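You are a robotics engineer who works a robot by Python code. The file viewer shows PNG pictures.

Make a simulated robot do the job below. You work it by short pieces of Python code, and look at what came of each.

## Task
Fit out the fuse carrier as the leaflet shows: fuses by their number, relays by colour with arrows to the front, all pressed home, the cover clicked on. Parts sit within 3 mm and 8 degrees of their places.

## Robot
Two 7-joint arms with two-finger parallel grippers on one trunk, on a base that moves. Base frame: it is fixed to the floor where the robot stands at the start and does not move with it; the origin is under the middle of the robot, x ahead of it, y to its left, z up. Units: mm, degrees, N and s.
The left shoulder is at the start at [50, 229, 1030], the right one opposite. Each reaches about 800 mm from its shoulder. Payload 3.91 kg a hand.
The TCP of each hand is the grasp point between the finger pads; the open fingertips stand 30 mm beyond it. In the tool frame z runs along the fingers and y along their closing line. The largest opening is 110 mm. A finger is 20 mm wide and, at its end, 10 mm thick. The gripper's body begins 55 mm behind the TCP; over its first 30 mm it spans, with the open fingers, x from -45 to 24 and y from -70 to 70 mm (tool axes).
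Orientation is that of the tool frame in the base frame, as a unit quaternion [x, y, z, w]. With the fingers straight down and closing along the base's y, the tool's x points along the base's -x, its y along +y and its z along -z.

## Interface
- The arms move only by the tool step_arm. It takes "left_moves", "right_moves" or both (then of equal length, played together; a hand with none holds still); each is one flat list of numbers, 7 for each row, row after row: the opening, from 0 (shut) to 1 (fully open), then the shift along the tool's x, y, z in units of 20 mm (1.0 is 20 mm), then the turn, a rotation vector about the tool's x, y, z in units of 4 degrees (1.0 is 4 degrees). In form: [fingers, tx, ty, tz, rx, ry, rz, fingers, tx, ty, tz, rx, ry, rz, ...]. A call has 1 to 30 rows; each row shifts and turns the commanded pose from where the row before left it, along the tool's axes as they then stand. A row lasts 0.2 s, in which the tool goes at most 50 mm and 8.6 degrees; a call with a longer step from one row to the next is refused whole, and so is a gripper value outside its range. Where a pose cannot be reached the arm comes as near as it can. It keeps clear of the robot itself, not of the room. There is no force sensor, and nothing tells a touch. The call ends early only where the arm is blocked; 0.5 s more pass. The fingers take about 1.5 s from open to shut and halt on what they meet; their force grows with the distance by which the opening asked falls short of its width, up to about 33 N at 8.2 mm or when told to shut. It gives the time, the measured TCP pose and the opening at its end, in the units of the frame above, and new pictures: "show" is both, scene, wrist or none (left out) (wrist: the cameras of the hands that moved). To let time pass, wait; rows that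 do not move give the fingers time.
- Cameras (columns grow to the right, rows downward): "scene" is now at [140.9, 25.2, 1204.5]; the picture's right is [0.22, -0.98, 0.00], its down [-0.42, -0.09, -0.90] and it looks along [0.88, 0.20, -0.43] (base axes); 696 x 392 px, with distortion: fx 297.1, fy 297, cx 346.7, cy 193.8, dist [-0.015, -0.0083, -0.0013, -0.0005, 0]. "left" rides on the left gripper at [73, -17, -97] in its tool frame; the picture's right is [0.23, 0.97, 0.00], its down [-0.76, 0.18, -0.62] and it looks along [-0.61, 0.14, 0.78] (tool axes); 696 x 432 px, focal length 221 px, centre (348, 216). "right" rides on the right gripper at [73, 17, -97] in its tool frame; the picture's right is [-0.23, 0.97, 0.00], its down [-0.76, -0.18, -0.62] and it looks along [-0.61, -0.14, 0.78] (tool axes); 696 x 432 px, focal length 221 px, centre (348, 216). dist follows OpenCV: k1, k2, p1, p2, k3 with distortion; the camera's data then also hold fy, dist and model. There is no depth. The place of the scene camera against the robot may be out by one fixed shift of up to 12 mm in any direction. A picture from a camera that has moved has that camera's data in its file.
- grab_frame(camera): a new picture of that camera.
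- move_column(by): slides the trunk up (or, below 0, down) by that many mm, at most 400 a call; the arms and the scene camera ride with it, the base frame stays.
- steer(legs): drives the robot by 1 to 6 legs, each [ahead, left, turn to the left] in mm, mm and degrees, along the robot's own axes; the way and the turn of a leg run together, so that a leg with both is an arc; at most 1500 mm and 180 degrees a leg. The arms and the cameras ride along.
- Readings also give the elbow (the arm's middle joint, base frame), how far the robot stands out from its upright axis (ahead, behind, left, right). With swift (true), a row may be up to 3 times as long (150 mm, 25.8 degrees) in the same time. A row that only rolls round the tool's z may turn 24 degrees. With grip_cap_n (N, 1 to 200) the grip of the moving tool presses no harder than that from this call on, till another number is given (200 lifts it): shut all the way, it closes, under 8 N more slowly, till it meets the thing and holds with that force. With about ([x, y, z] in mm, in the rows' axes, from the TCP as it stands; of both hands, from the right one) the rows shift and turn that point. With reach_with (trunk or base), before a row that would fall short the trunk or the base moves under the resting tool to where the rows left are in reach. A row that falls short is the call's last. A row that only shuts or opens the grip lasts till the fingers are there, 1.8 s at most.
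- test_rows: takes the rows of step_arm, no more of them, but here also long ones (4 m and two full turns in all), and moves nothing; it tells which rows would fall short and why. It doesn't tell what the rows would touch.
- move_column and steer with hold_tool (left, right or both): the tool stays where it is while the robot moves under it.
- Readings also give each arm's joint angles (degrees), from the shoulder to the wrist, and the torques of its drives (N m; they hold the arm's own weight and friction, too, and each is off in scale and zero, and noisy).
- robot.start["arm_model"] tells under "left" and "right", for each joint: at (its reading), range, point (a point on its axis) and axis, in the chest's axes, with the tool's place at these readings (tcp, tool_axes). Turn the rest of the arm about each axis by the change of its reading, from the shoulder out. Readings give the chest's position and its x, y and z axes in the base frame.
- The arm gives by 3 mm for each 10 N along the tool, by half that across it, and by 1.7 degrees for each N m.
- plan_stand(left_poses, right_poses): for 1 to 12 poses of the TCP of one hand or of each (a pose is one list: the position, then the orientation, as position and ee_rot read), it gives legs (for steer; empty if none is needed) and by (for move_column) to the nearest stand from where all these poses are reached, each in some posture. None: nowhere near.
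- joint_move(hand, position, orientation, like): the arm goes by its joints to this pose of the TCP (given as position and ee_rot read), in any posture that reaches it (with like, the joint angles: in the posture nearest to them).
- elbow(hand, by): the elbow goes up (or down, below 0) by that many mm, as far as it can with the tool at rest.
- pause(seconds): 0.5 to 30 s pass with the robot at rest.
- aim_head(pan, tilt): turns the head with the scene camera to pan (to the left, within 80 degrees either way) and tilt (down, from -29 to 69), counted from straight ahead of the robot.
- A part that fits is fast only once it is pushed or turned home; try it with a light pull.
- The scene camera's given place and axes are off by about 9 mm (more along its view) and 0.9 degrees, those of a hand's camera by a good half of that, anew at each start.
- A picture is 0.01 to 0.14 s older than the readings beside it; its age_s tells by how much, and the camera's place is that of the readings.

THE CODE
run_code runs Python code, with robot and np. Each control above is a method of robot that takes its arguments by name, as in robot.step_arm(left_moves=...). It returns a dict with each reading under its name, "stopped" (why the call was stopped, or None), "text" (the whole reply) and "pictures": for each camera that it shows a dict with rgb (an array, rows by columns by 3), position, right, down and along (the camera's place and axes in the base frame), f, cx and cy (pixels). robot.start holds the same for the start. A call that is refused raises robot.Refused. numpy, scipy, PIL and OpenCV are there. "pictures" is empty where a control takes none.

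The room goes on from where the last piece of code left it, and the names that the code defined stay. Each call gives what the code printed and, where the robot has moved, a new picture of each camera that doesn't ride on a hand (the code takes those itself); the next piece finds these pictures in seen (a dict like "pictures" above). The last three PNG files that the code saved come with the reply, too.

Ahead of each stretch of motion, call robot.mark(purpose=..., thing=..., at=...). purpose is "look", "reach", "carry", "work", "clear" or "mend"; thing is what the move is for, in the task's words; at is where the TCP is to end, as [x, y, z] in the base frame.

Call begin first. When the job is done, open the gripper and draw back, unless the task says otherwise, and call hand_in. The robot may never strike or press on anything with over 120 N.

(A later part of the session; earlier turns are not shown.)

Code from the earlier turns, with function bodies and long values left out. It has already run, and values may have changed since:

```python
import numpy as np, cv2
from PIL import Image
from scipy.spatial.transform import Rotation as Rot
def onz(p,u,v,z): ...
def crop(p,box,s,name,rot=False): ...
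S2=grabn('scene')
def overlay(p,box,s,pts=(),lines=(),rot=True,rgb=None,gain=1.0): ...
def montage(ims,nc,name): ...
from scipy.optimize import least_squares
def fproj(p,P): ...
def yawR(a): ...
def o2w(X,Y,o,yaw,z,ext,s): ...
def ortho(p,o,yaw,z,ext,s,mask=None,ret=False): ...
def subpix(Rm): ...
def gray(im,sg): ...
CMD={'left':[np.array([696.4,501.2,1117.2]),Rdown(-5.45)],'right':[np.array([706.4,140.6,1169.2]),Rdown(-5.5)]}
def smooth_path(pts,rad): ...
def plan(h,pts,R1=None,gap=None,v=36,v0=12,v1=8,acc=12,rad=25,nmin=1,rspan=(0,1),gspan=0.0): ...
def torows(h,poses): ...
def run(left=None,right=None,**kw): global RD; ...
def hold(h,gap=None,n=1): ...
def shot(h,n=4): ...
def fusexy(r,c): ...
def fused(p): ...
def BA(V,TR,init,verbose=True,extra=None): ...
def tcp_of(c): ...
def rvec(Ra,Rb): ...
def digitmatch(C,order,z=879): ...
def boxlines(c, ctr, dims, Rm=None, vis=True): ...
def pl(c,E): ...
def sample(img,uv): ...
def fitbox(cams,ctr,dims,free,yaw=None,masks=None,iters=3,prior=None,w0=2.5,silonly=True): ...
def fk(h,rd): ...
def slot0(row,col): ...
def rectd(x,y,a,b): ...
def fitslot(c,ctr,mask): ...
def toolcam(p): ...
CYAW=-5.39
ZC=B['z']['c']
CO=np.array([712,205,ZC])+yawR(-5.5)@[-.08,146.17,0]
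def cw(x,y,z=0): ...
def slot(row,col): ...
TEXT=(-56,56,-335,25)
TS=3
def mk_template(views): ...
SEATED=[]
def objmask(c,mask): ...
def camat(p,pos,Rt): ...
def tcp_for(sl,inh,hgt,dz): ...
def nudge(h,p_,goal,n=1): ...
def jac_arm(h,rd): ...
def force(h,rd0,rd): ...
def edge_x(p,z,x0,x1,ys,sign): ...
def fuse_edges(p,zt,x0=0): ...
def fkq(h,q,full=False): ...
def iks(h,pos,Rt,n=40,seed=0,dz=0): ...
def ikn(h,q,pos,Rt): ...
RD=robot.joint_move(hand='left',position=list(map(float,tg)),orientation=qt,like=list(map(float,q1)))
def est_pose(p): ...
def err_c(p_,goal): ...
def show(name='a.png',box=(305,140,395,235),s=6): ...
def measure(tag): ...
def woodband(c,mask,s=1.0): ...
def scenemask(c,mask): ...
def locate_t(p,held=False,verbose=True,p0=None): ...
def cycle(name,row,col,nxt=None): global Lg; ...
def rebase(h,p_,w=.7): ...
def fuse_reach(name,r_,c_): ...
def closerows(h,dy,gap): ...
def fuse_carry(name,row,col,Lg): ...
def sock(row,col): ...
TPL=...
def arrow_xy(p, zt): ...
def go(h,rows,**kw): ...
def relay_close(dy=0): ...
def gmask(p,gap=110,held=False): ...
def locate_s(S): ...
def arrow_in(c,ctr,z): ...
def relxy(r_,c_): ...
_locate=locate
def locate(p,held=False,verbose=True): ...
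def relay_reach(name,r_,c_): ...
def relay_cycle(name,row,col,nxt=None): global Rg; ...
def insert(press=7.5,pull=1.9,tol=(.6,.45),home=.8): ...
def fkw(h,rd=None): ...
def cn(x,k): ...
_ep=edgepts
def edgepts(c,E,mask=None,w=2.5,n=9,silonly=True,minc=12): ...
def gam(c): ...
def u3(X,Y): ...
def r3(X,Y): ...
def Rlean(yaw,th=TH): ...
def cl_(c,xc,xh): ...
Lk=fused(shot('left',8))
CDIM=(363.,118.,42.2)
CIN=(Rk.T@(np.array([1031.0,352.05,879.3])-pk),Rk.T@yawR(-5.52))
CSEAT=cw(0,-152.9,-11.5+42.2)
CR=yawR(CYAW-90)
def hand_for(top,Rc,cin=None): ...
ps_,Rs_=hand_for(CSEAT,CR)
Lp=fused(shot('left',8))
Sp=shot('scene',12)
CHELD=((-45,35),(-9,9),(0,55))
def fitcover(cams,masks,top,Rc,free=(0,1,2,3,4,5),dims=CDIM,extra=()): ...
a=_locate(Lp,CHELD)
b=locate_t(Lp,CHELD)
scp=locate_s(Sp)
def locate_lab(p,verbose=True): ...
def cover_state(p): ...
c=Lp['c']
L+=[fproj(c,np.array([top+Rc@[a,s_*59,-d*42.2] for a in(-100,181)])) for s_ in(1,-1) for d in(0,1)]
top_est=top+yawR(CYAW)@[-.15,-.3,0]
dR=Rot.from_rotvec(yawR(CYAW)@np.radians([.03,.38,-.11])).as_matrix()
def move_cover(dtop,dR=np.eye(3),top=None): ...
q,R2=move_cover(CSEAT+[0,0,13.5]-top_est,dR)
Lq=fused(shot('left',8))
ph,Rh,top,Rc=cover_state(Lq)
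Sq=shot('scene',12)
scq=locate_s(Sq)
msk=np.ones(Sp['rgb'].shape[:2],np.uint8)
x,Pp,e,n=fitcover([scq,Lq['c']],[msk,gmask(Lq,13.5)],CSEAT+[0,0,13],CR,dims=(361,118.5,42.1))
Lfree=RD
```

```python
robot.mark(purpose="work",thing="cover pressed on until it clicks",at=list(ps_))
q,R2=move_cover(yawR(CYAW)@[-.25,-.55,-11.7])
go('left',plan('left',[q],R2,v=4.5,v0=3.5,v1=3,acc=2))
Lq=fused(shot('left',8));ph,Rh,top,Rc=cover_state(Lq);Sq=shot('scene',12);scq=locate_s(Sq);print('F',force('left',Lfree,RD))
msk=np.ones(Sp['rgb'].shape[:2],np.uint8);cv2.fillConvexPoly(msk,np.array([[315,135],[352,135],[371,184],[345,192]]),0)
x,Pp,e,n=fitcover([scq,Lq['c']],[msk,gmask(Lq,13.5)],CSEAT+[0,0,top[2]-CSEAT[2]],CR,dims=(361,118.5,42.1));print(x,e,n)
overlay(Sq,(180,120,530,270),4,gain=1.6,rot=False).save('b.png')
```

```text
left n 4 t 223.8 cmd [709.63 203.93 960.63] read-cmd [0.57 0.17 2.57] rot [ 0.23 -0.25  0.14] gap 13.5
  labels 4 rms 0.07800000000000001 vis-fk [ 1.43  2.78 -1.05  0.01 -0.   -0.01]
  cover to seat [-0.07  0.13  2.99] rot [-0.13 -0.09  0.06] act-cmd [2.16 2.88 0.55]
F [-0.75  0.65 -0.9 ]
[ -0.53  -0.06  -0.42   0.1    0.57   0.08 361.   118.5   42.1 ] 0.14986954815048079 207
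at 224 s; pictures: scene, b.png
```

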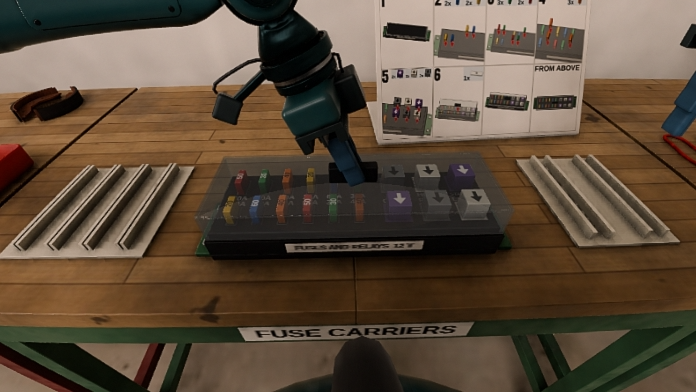

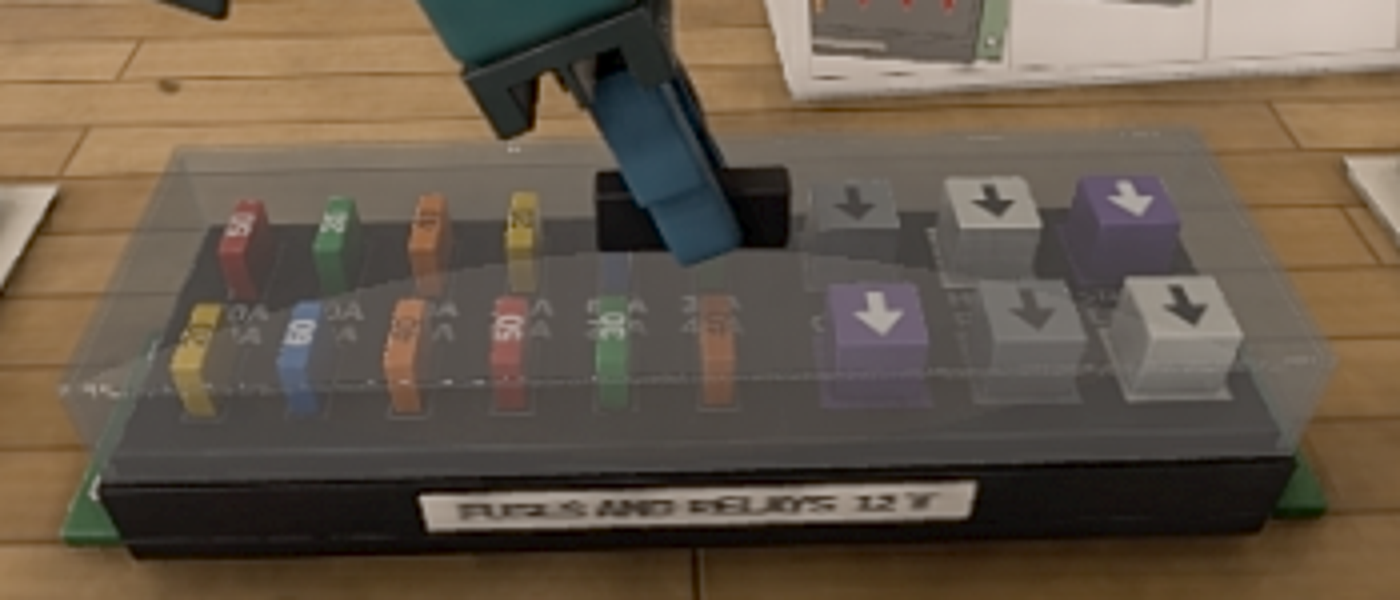

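```python
c_touch=[CMD['left'][0].copy(),CMD['left'][1].copy()]
q,R2=move_cover(yawR(CYAW)@[0,-1.6,-11.5])
go('left',plan('left',[q],R2,v=4,v0=3.5,v1=2.5,acc=2)+[(q,R2,0.)])
def look():
    global Lq,Sq,scq,ph,Rh,top,Rc
    Lq=fused(shot('left',8));ph,Rh,top,Rc=cover_state(Lq);Sq=shot('scene',12);scq=locate_s(Sq);print('F',force('left',Lfree,RD),RD['chest position'])
    x,Pp,e,n=fitcover([scq,Lq['c']],[msk,gmask(Lq,13.5)],CSEAT,CR,dims=(361,118.5,42.1));print('fit',x[:6],round(e,2),n)
    overlay(Sq,(180,140,530,270),4,gain=1.8,rot=False).save('b.png')
    montage([overlay(q,(280,130,420,250),5,gain=1.8) for q in(Lp,Lq)],2,'a.png')
look()
```

```text
left n 5 t 224.8 cmd [709.48 202.34 949.13] read-cmd [ 0.12  0.66 12.17] rot [ 0.07 -0.27 -0.02] gap 13.5
  labels 2 rms 0.10400000000000001 vis-fk [ 0.65  2.95  0.22  0.   -0.   -0.  ]
  cover to seat [0.36 0.08 1.63] rot [-0.09 -0.03  0.07] act-cmd [ 2.77  4.35 10.7 ]
F [ -0.59  -6.75 -20.82] [301.0, 242.0, 1030.5]
fit [-0.14 -0.06  1.44  0.16  0.71  0.09] 0.12 188
at 225 s; pictures: scene, b.png, a.png
```

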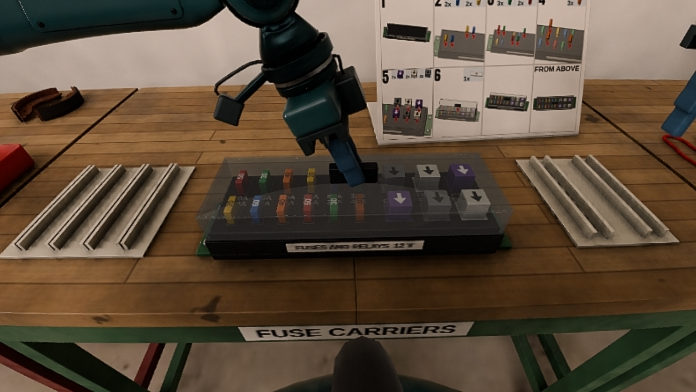

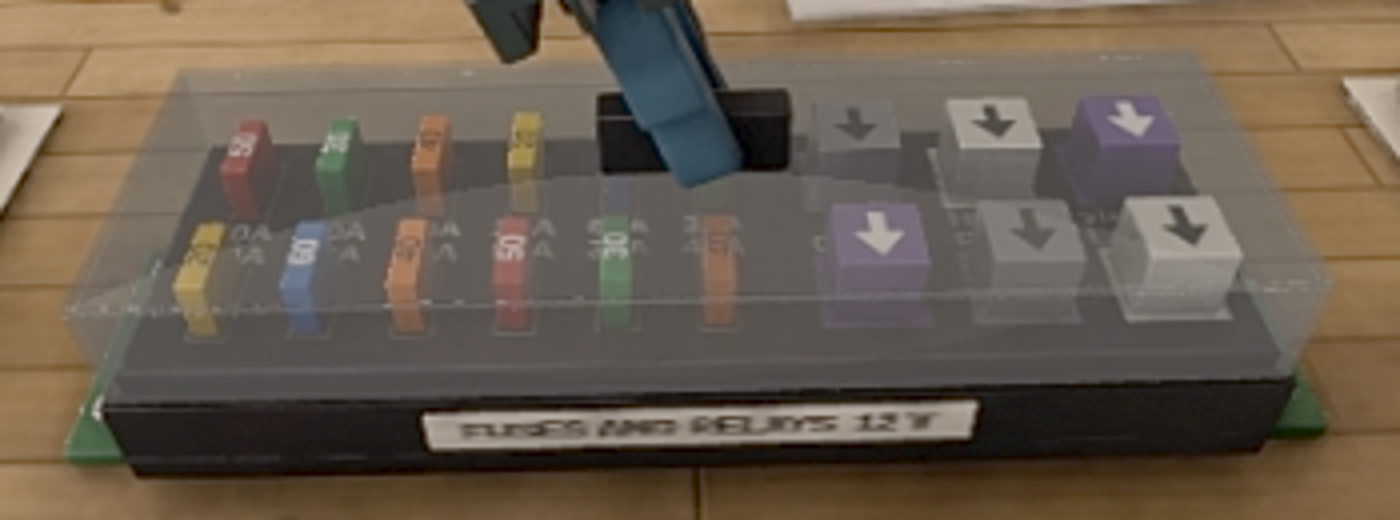

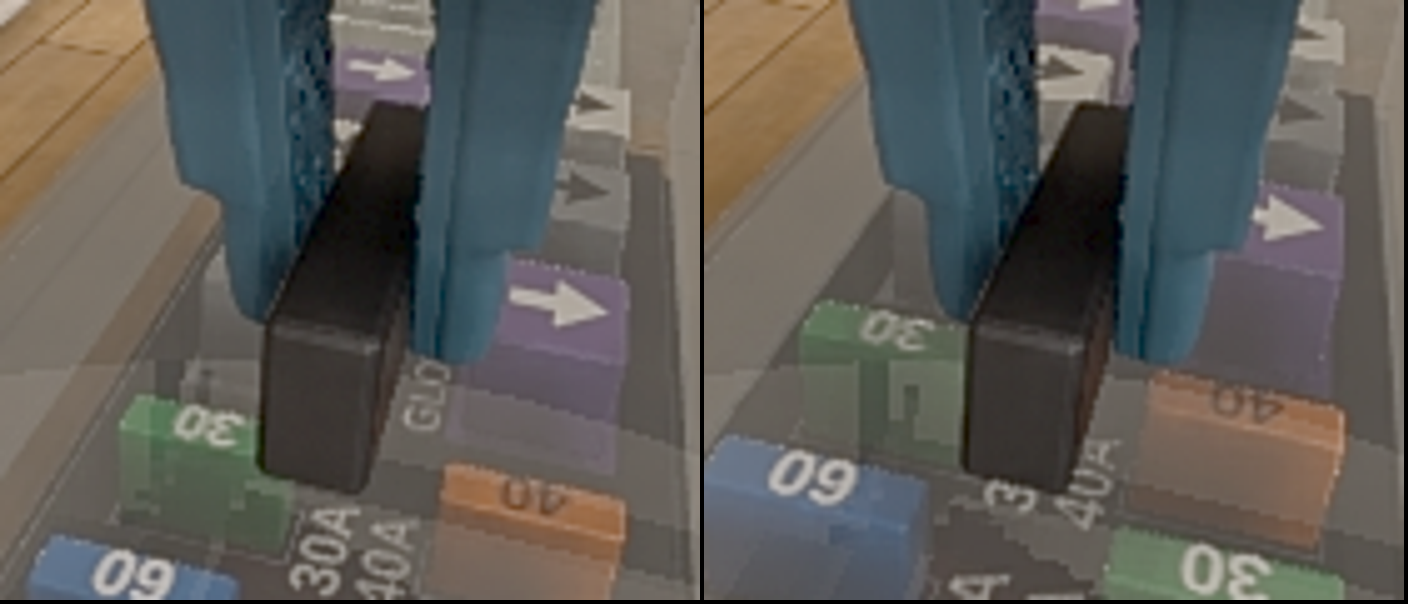

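```python
z30=top[2]
q,R2=move_cover(yawR(CYAW)@[0,-.3,-5])
go('left',plan('left',[q],R2,v=2.5,v0=2.5,v1=2.5)+[(q,R2,0.)])
look()
```

```text
left n 4 t 225.7 cmd [709.45 202.04 944.13] read-cmd [ 0.15  0.96 17.07] rot [-0.03 -0.64  0.22] gap 13.6
  labels 2 rms 0.11000000000000001 vis-fk [ 0.16  3.23  0.17  0.   -0.   -0.  ]
  cover to seat [0.47 0.01 1.56] rot [-0.29 -0.21  0.06] act-cmd [ 2.8   4.7  15.59]
F [  1.42  -8.33 -30.27] [300.2, 244.2, 1031.0]
fit [-0.14 -0.01  1.4   0.14  0.75  0.07] 0.14 187
at 226 s; pictures: scene, b.png, a.png
```

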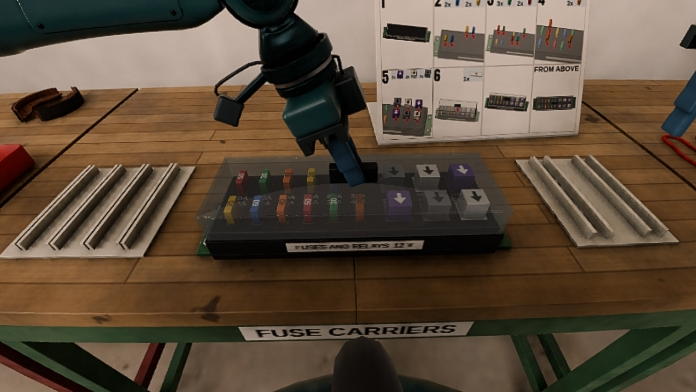

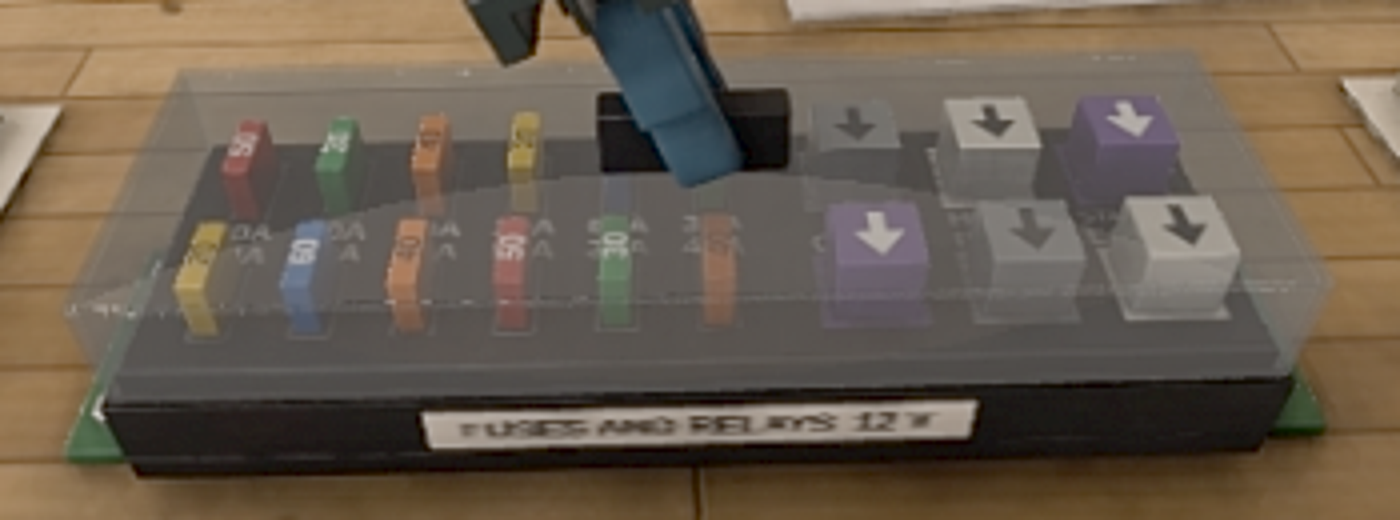

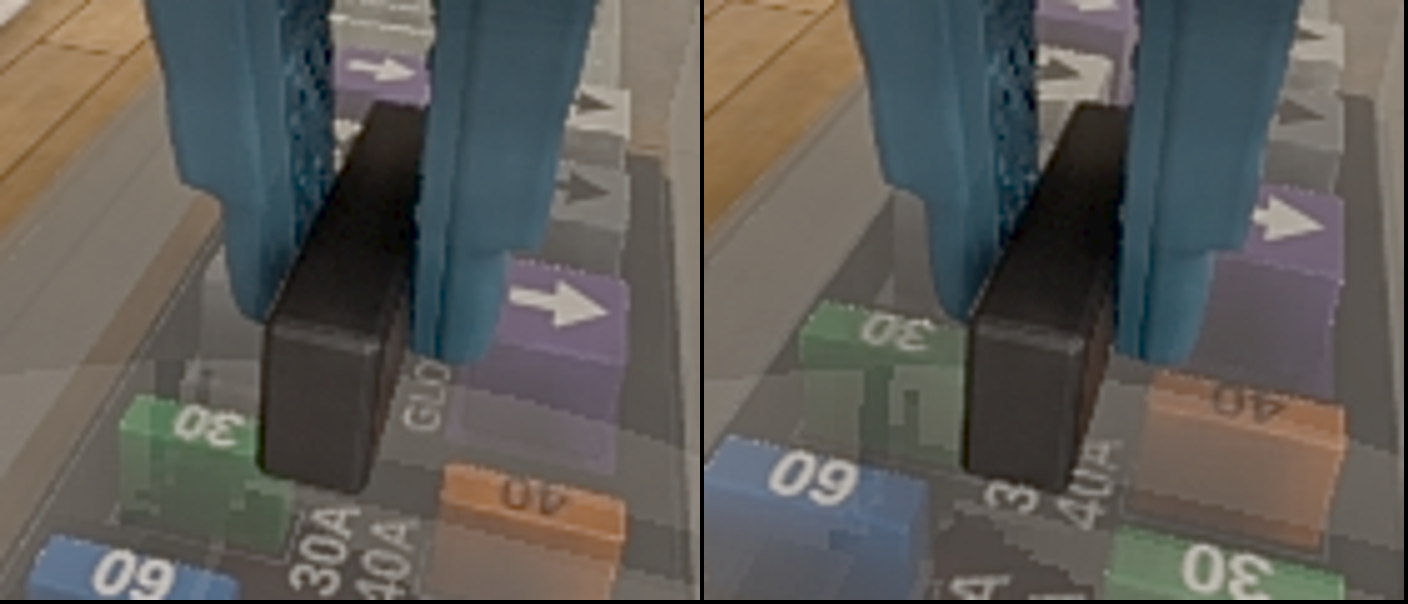

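```python
q=c_touch[0].copy();q[2]=962.7
go('left',plan('left',[q],c_touch[1],v=7,v0=6,v1=2.5,acc=3))
look()
```

```text
left n 4 t 226.9 cmd [709.63 203.93 962.7 ] read-cmd [-0.03 -0.93 -1.5 ] rot [-0.01 -0.32  0.16] gap 13.5
  labels 2 rms 0.052000000000000005 vis-fk [ 1.85  3.27 -0.28  0.   -0.   -0.  ]
  cover to seat [0.17 0.44 2.45] rot [-0.35 -0.27  0.01] act-cmd [ 2.33  3.32 -2.1 ]
F [-2.93  1.15  6.57] [304.3, 242.3, 1028.9]
fit [-0.15 -0.24  1.41  0.21  0.31  0.09] 0.18 206
at 227 s; pictures: scene, b.png, a.png
```

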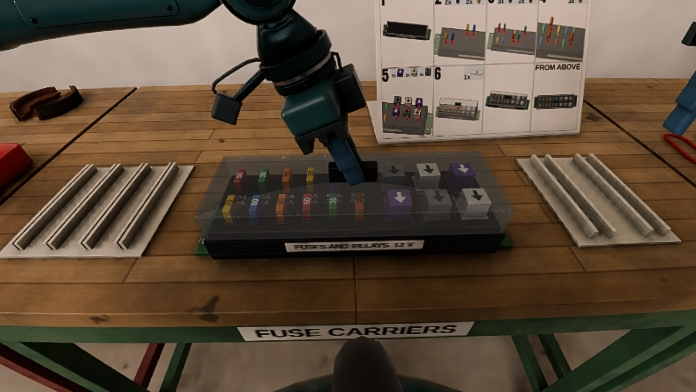

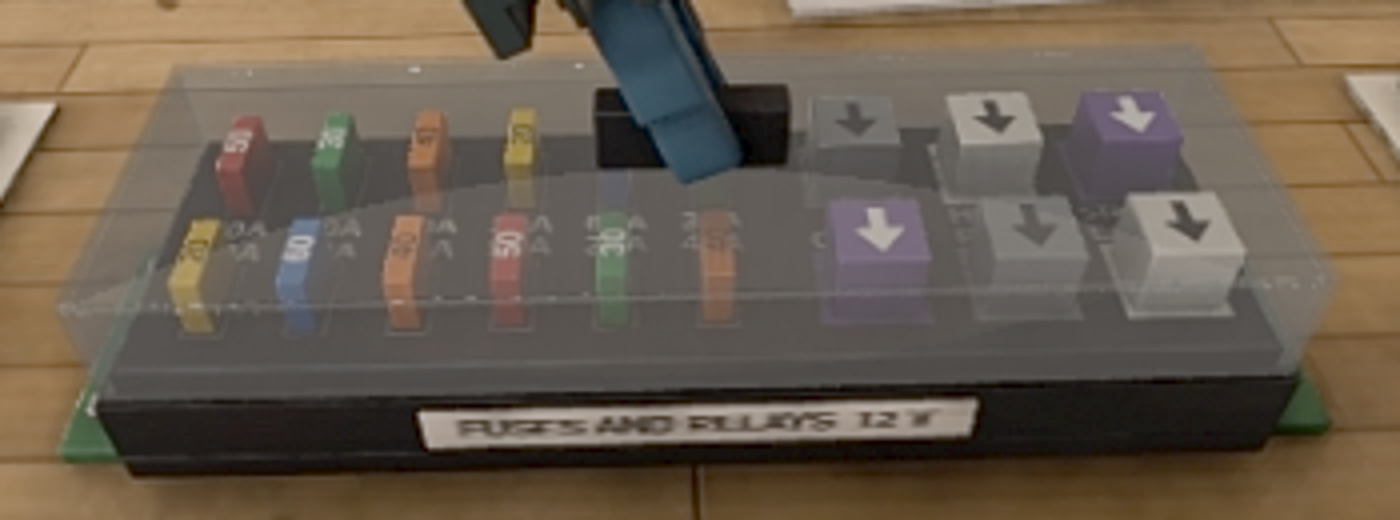

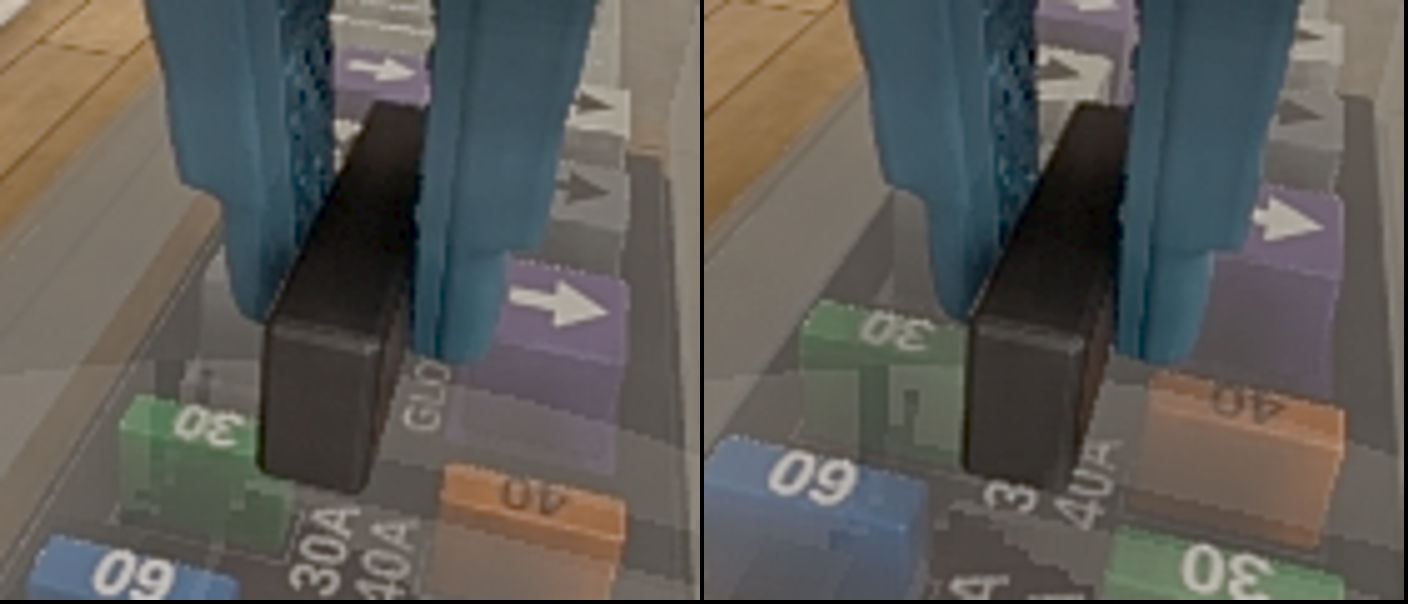

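```python
c0=CMD['left'][0].copy();zt_=CMD['left'][1][:,2];endp=np.array([690,330,1075.])
robot.mark(purpose="clear",thing="cover",at=list(endp))
go('left',hold('left',34)+plan('left',[c0-zt_*45,endp],gap=110,v=34,v0=9,v1=6,acc=9,rad=25))
SF=shot('scene',16);scf=locate_s(SF);LFin=fused(shot('left',8));RFin=fused(shot('right',8));locate_t(LFin);locate_t(RFin)
x,Pp,e,n=fitcover([scf],[None],CSEAT+[0,0,1.5],CR,free=(1,2,3,5),dims=(361,118.5,42.1));print('cover',x[:6],e,n)
for k in[('F',1),('F',2),('F',3),('B',1),('B',2),('B',3)]:
    s_=sock(*k);print(k,err_c(onz(scf,*arrow_in(scf,s_,ZC+25),ZC+25),s_))
overlay(SF,(180,140,530,270),4,gain=1.6,rot=False).save('a.png')
crop(LFin,(0,0,696,432),2,'b.png',True)
d=np.abs(SF['rgb'].astype(int)-S2['rgb']).sum(2);Image.fromarray(np.clip(d*2,0,255).astype(np.uint8)).resize((1392,784)).save('c.png')
```

```text
left n 10 t 229.7 cmd [ 690.  330. 1075.] read-cmd [ 0.7 -0.1  2.7] rot [-0.25  0.11  0.16] gap 109.7
  locate_t n 17068 ncc 0.62 vis-fk [ 2.18  2.51 -0.26] [ 0.06 -0.05  0.03] sd [0.11 0.13 0.13]
  locate_t n 19371 ncc 0.89 vis-fk [-0.38 -0.05  0.2 ] [0.08 0.   0.05] sd [0.08 0.07 0.04]
cover [ 0.    0.12 -0.26  0.04  0.   -0.03] 0.1768034401077081 184
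('F', 1) [-0.17  0.44 25.  ]
('F', 2) [-0.08  0.48 25.  ]
('F', 3) [ 0.15  0.48 25.  ]
('B', 1) [ 0.16  0.45 25.  ]
('B', 2) [-0.16  0.45 25.  ]
('B', 3) [-0.3   0.64 25.  ]
at 230 s; pictures: scene, a.png, b.png, c.png
```

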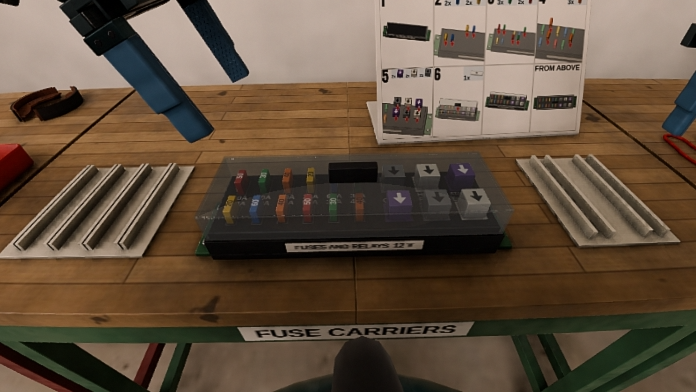

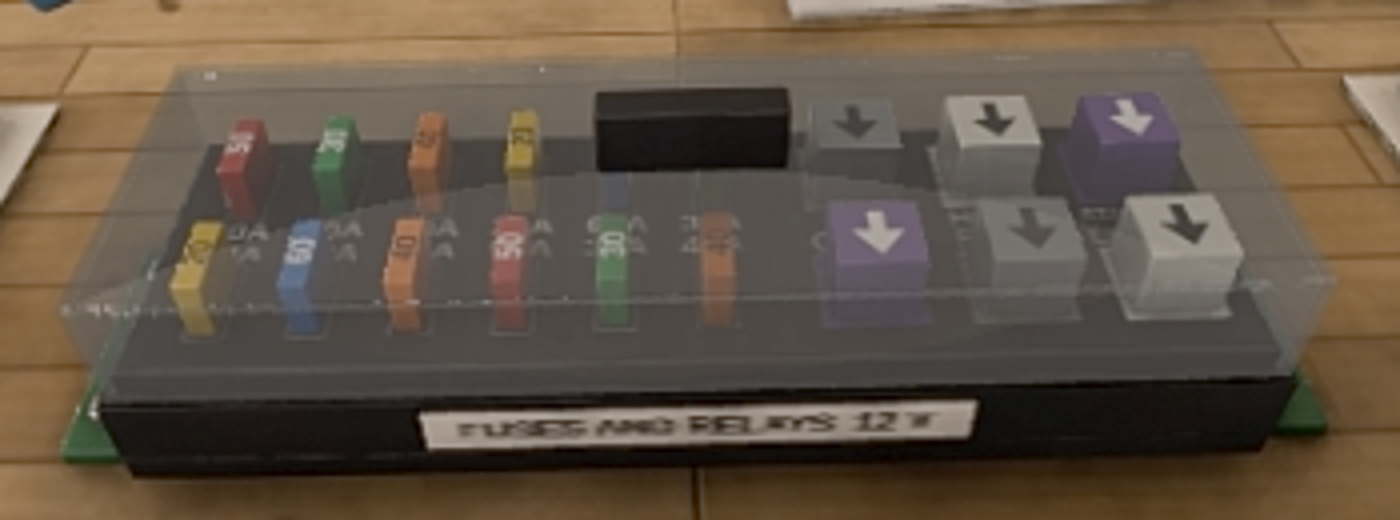

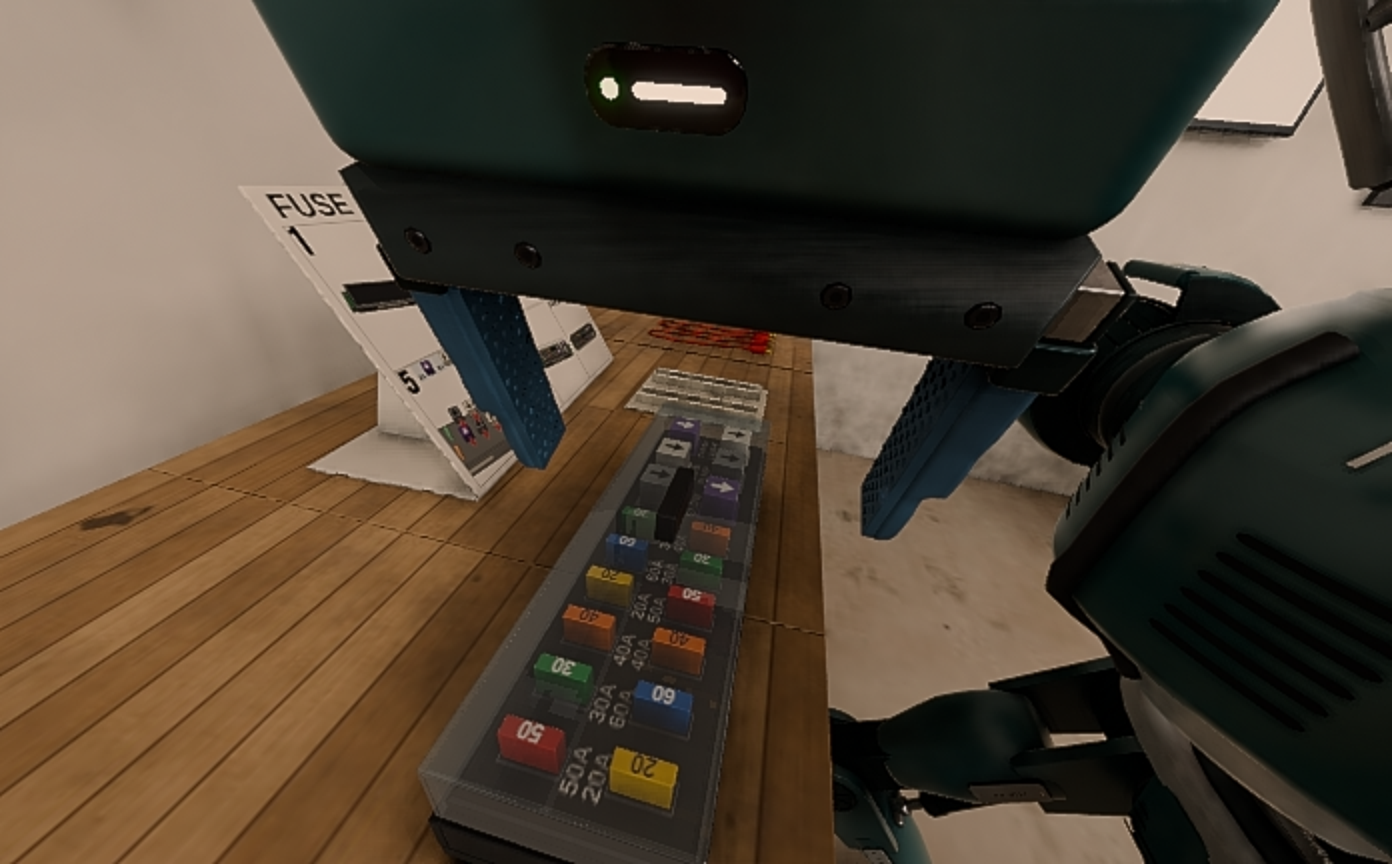

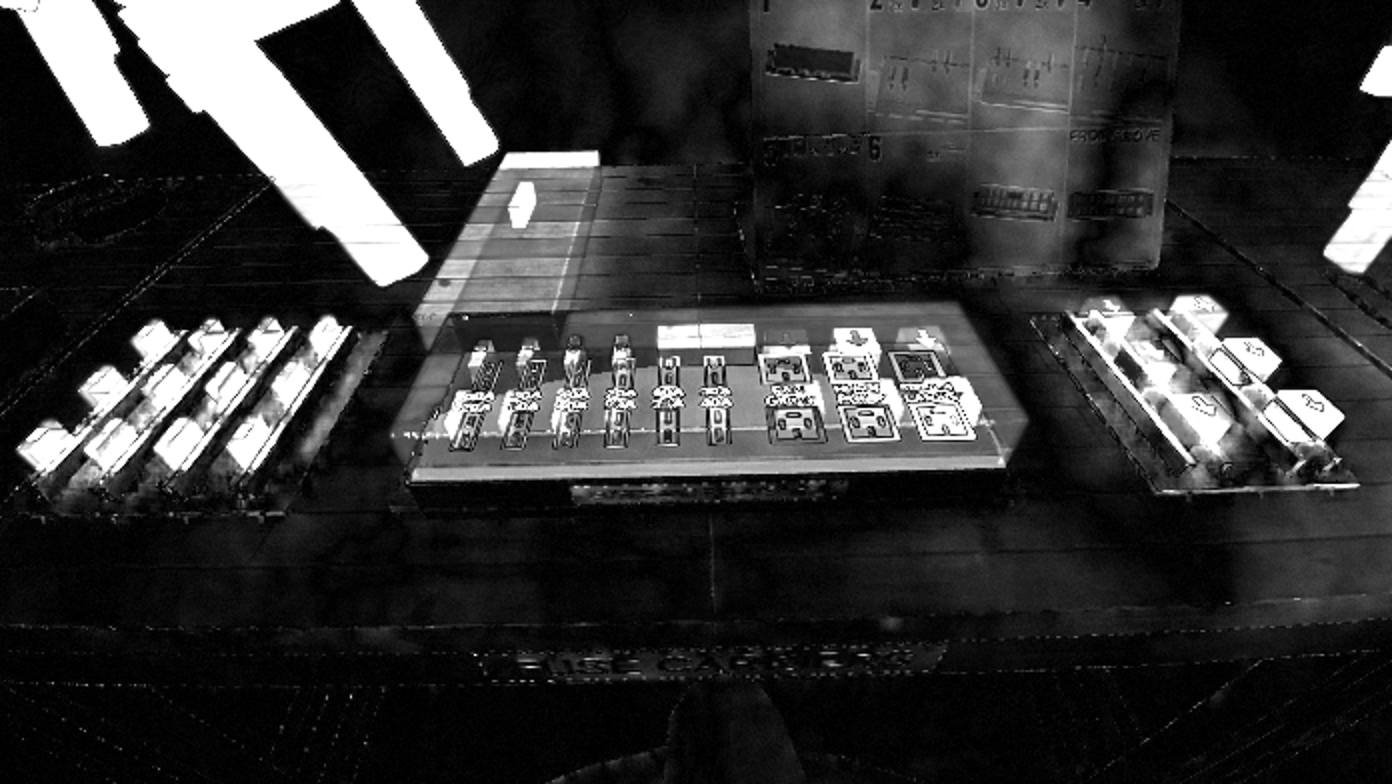

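Request:
hand_in()

```text
Handed in.
```

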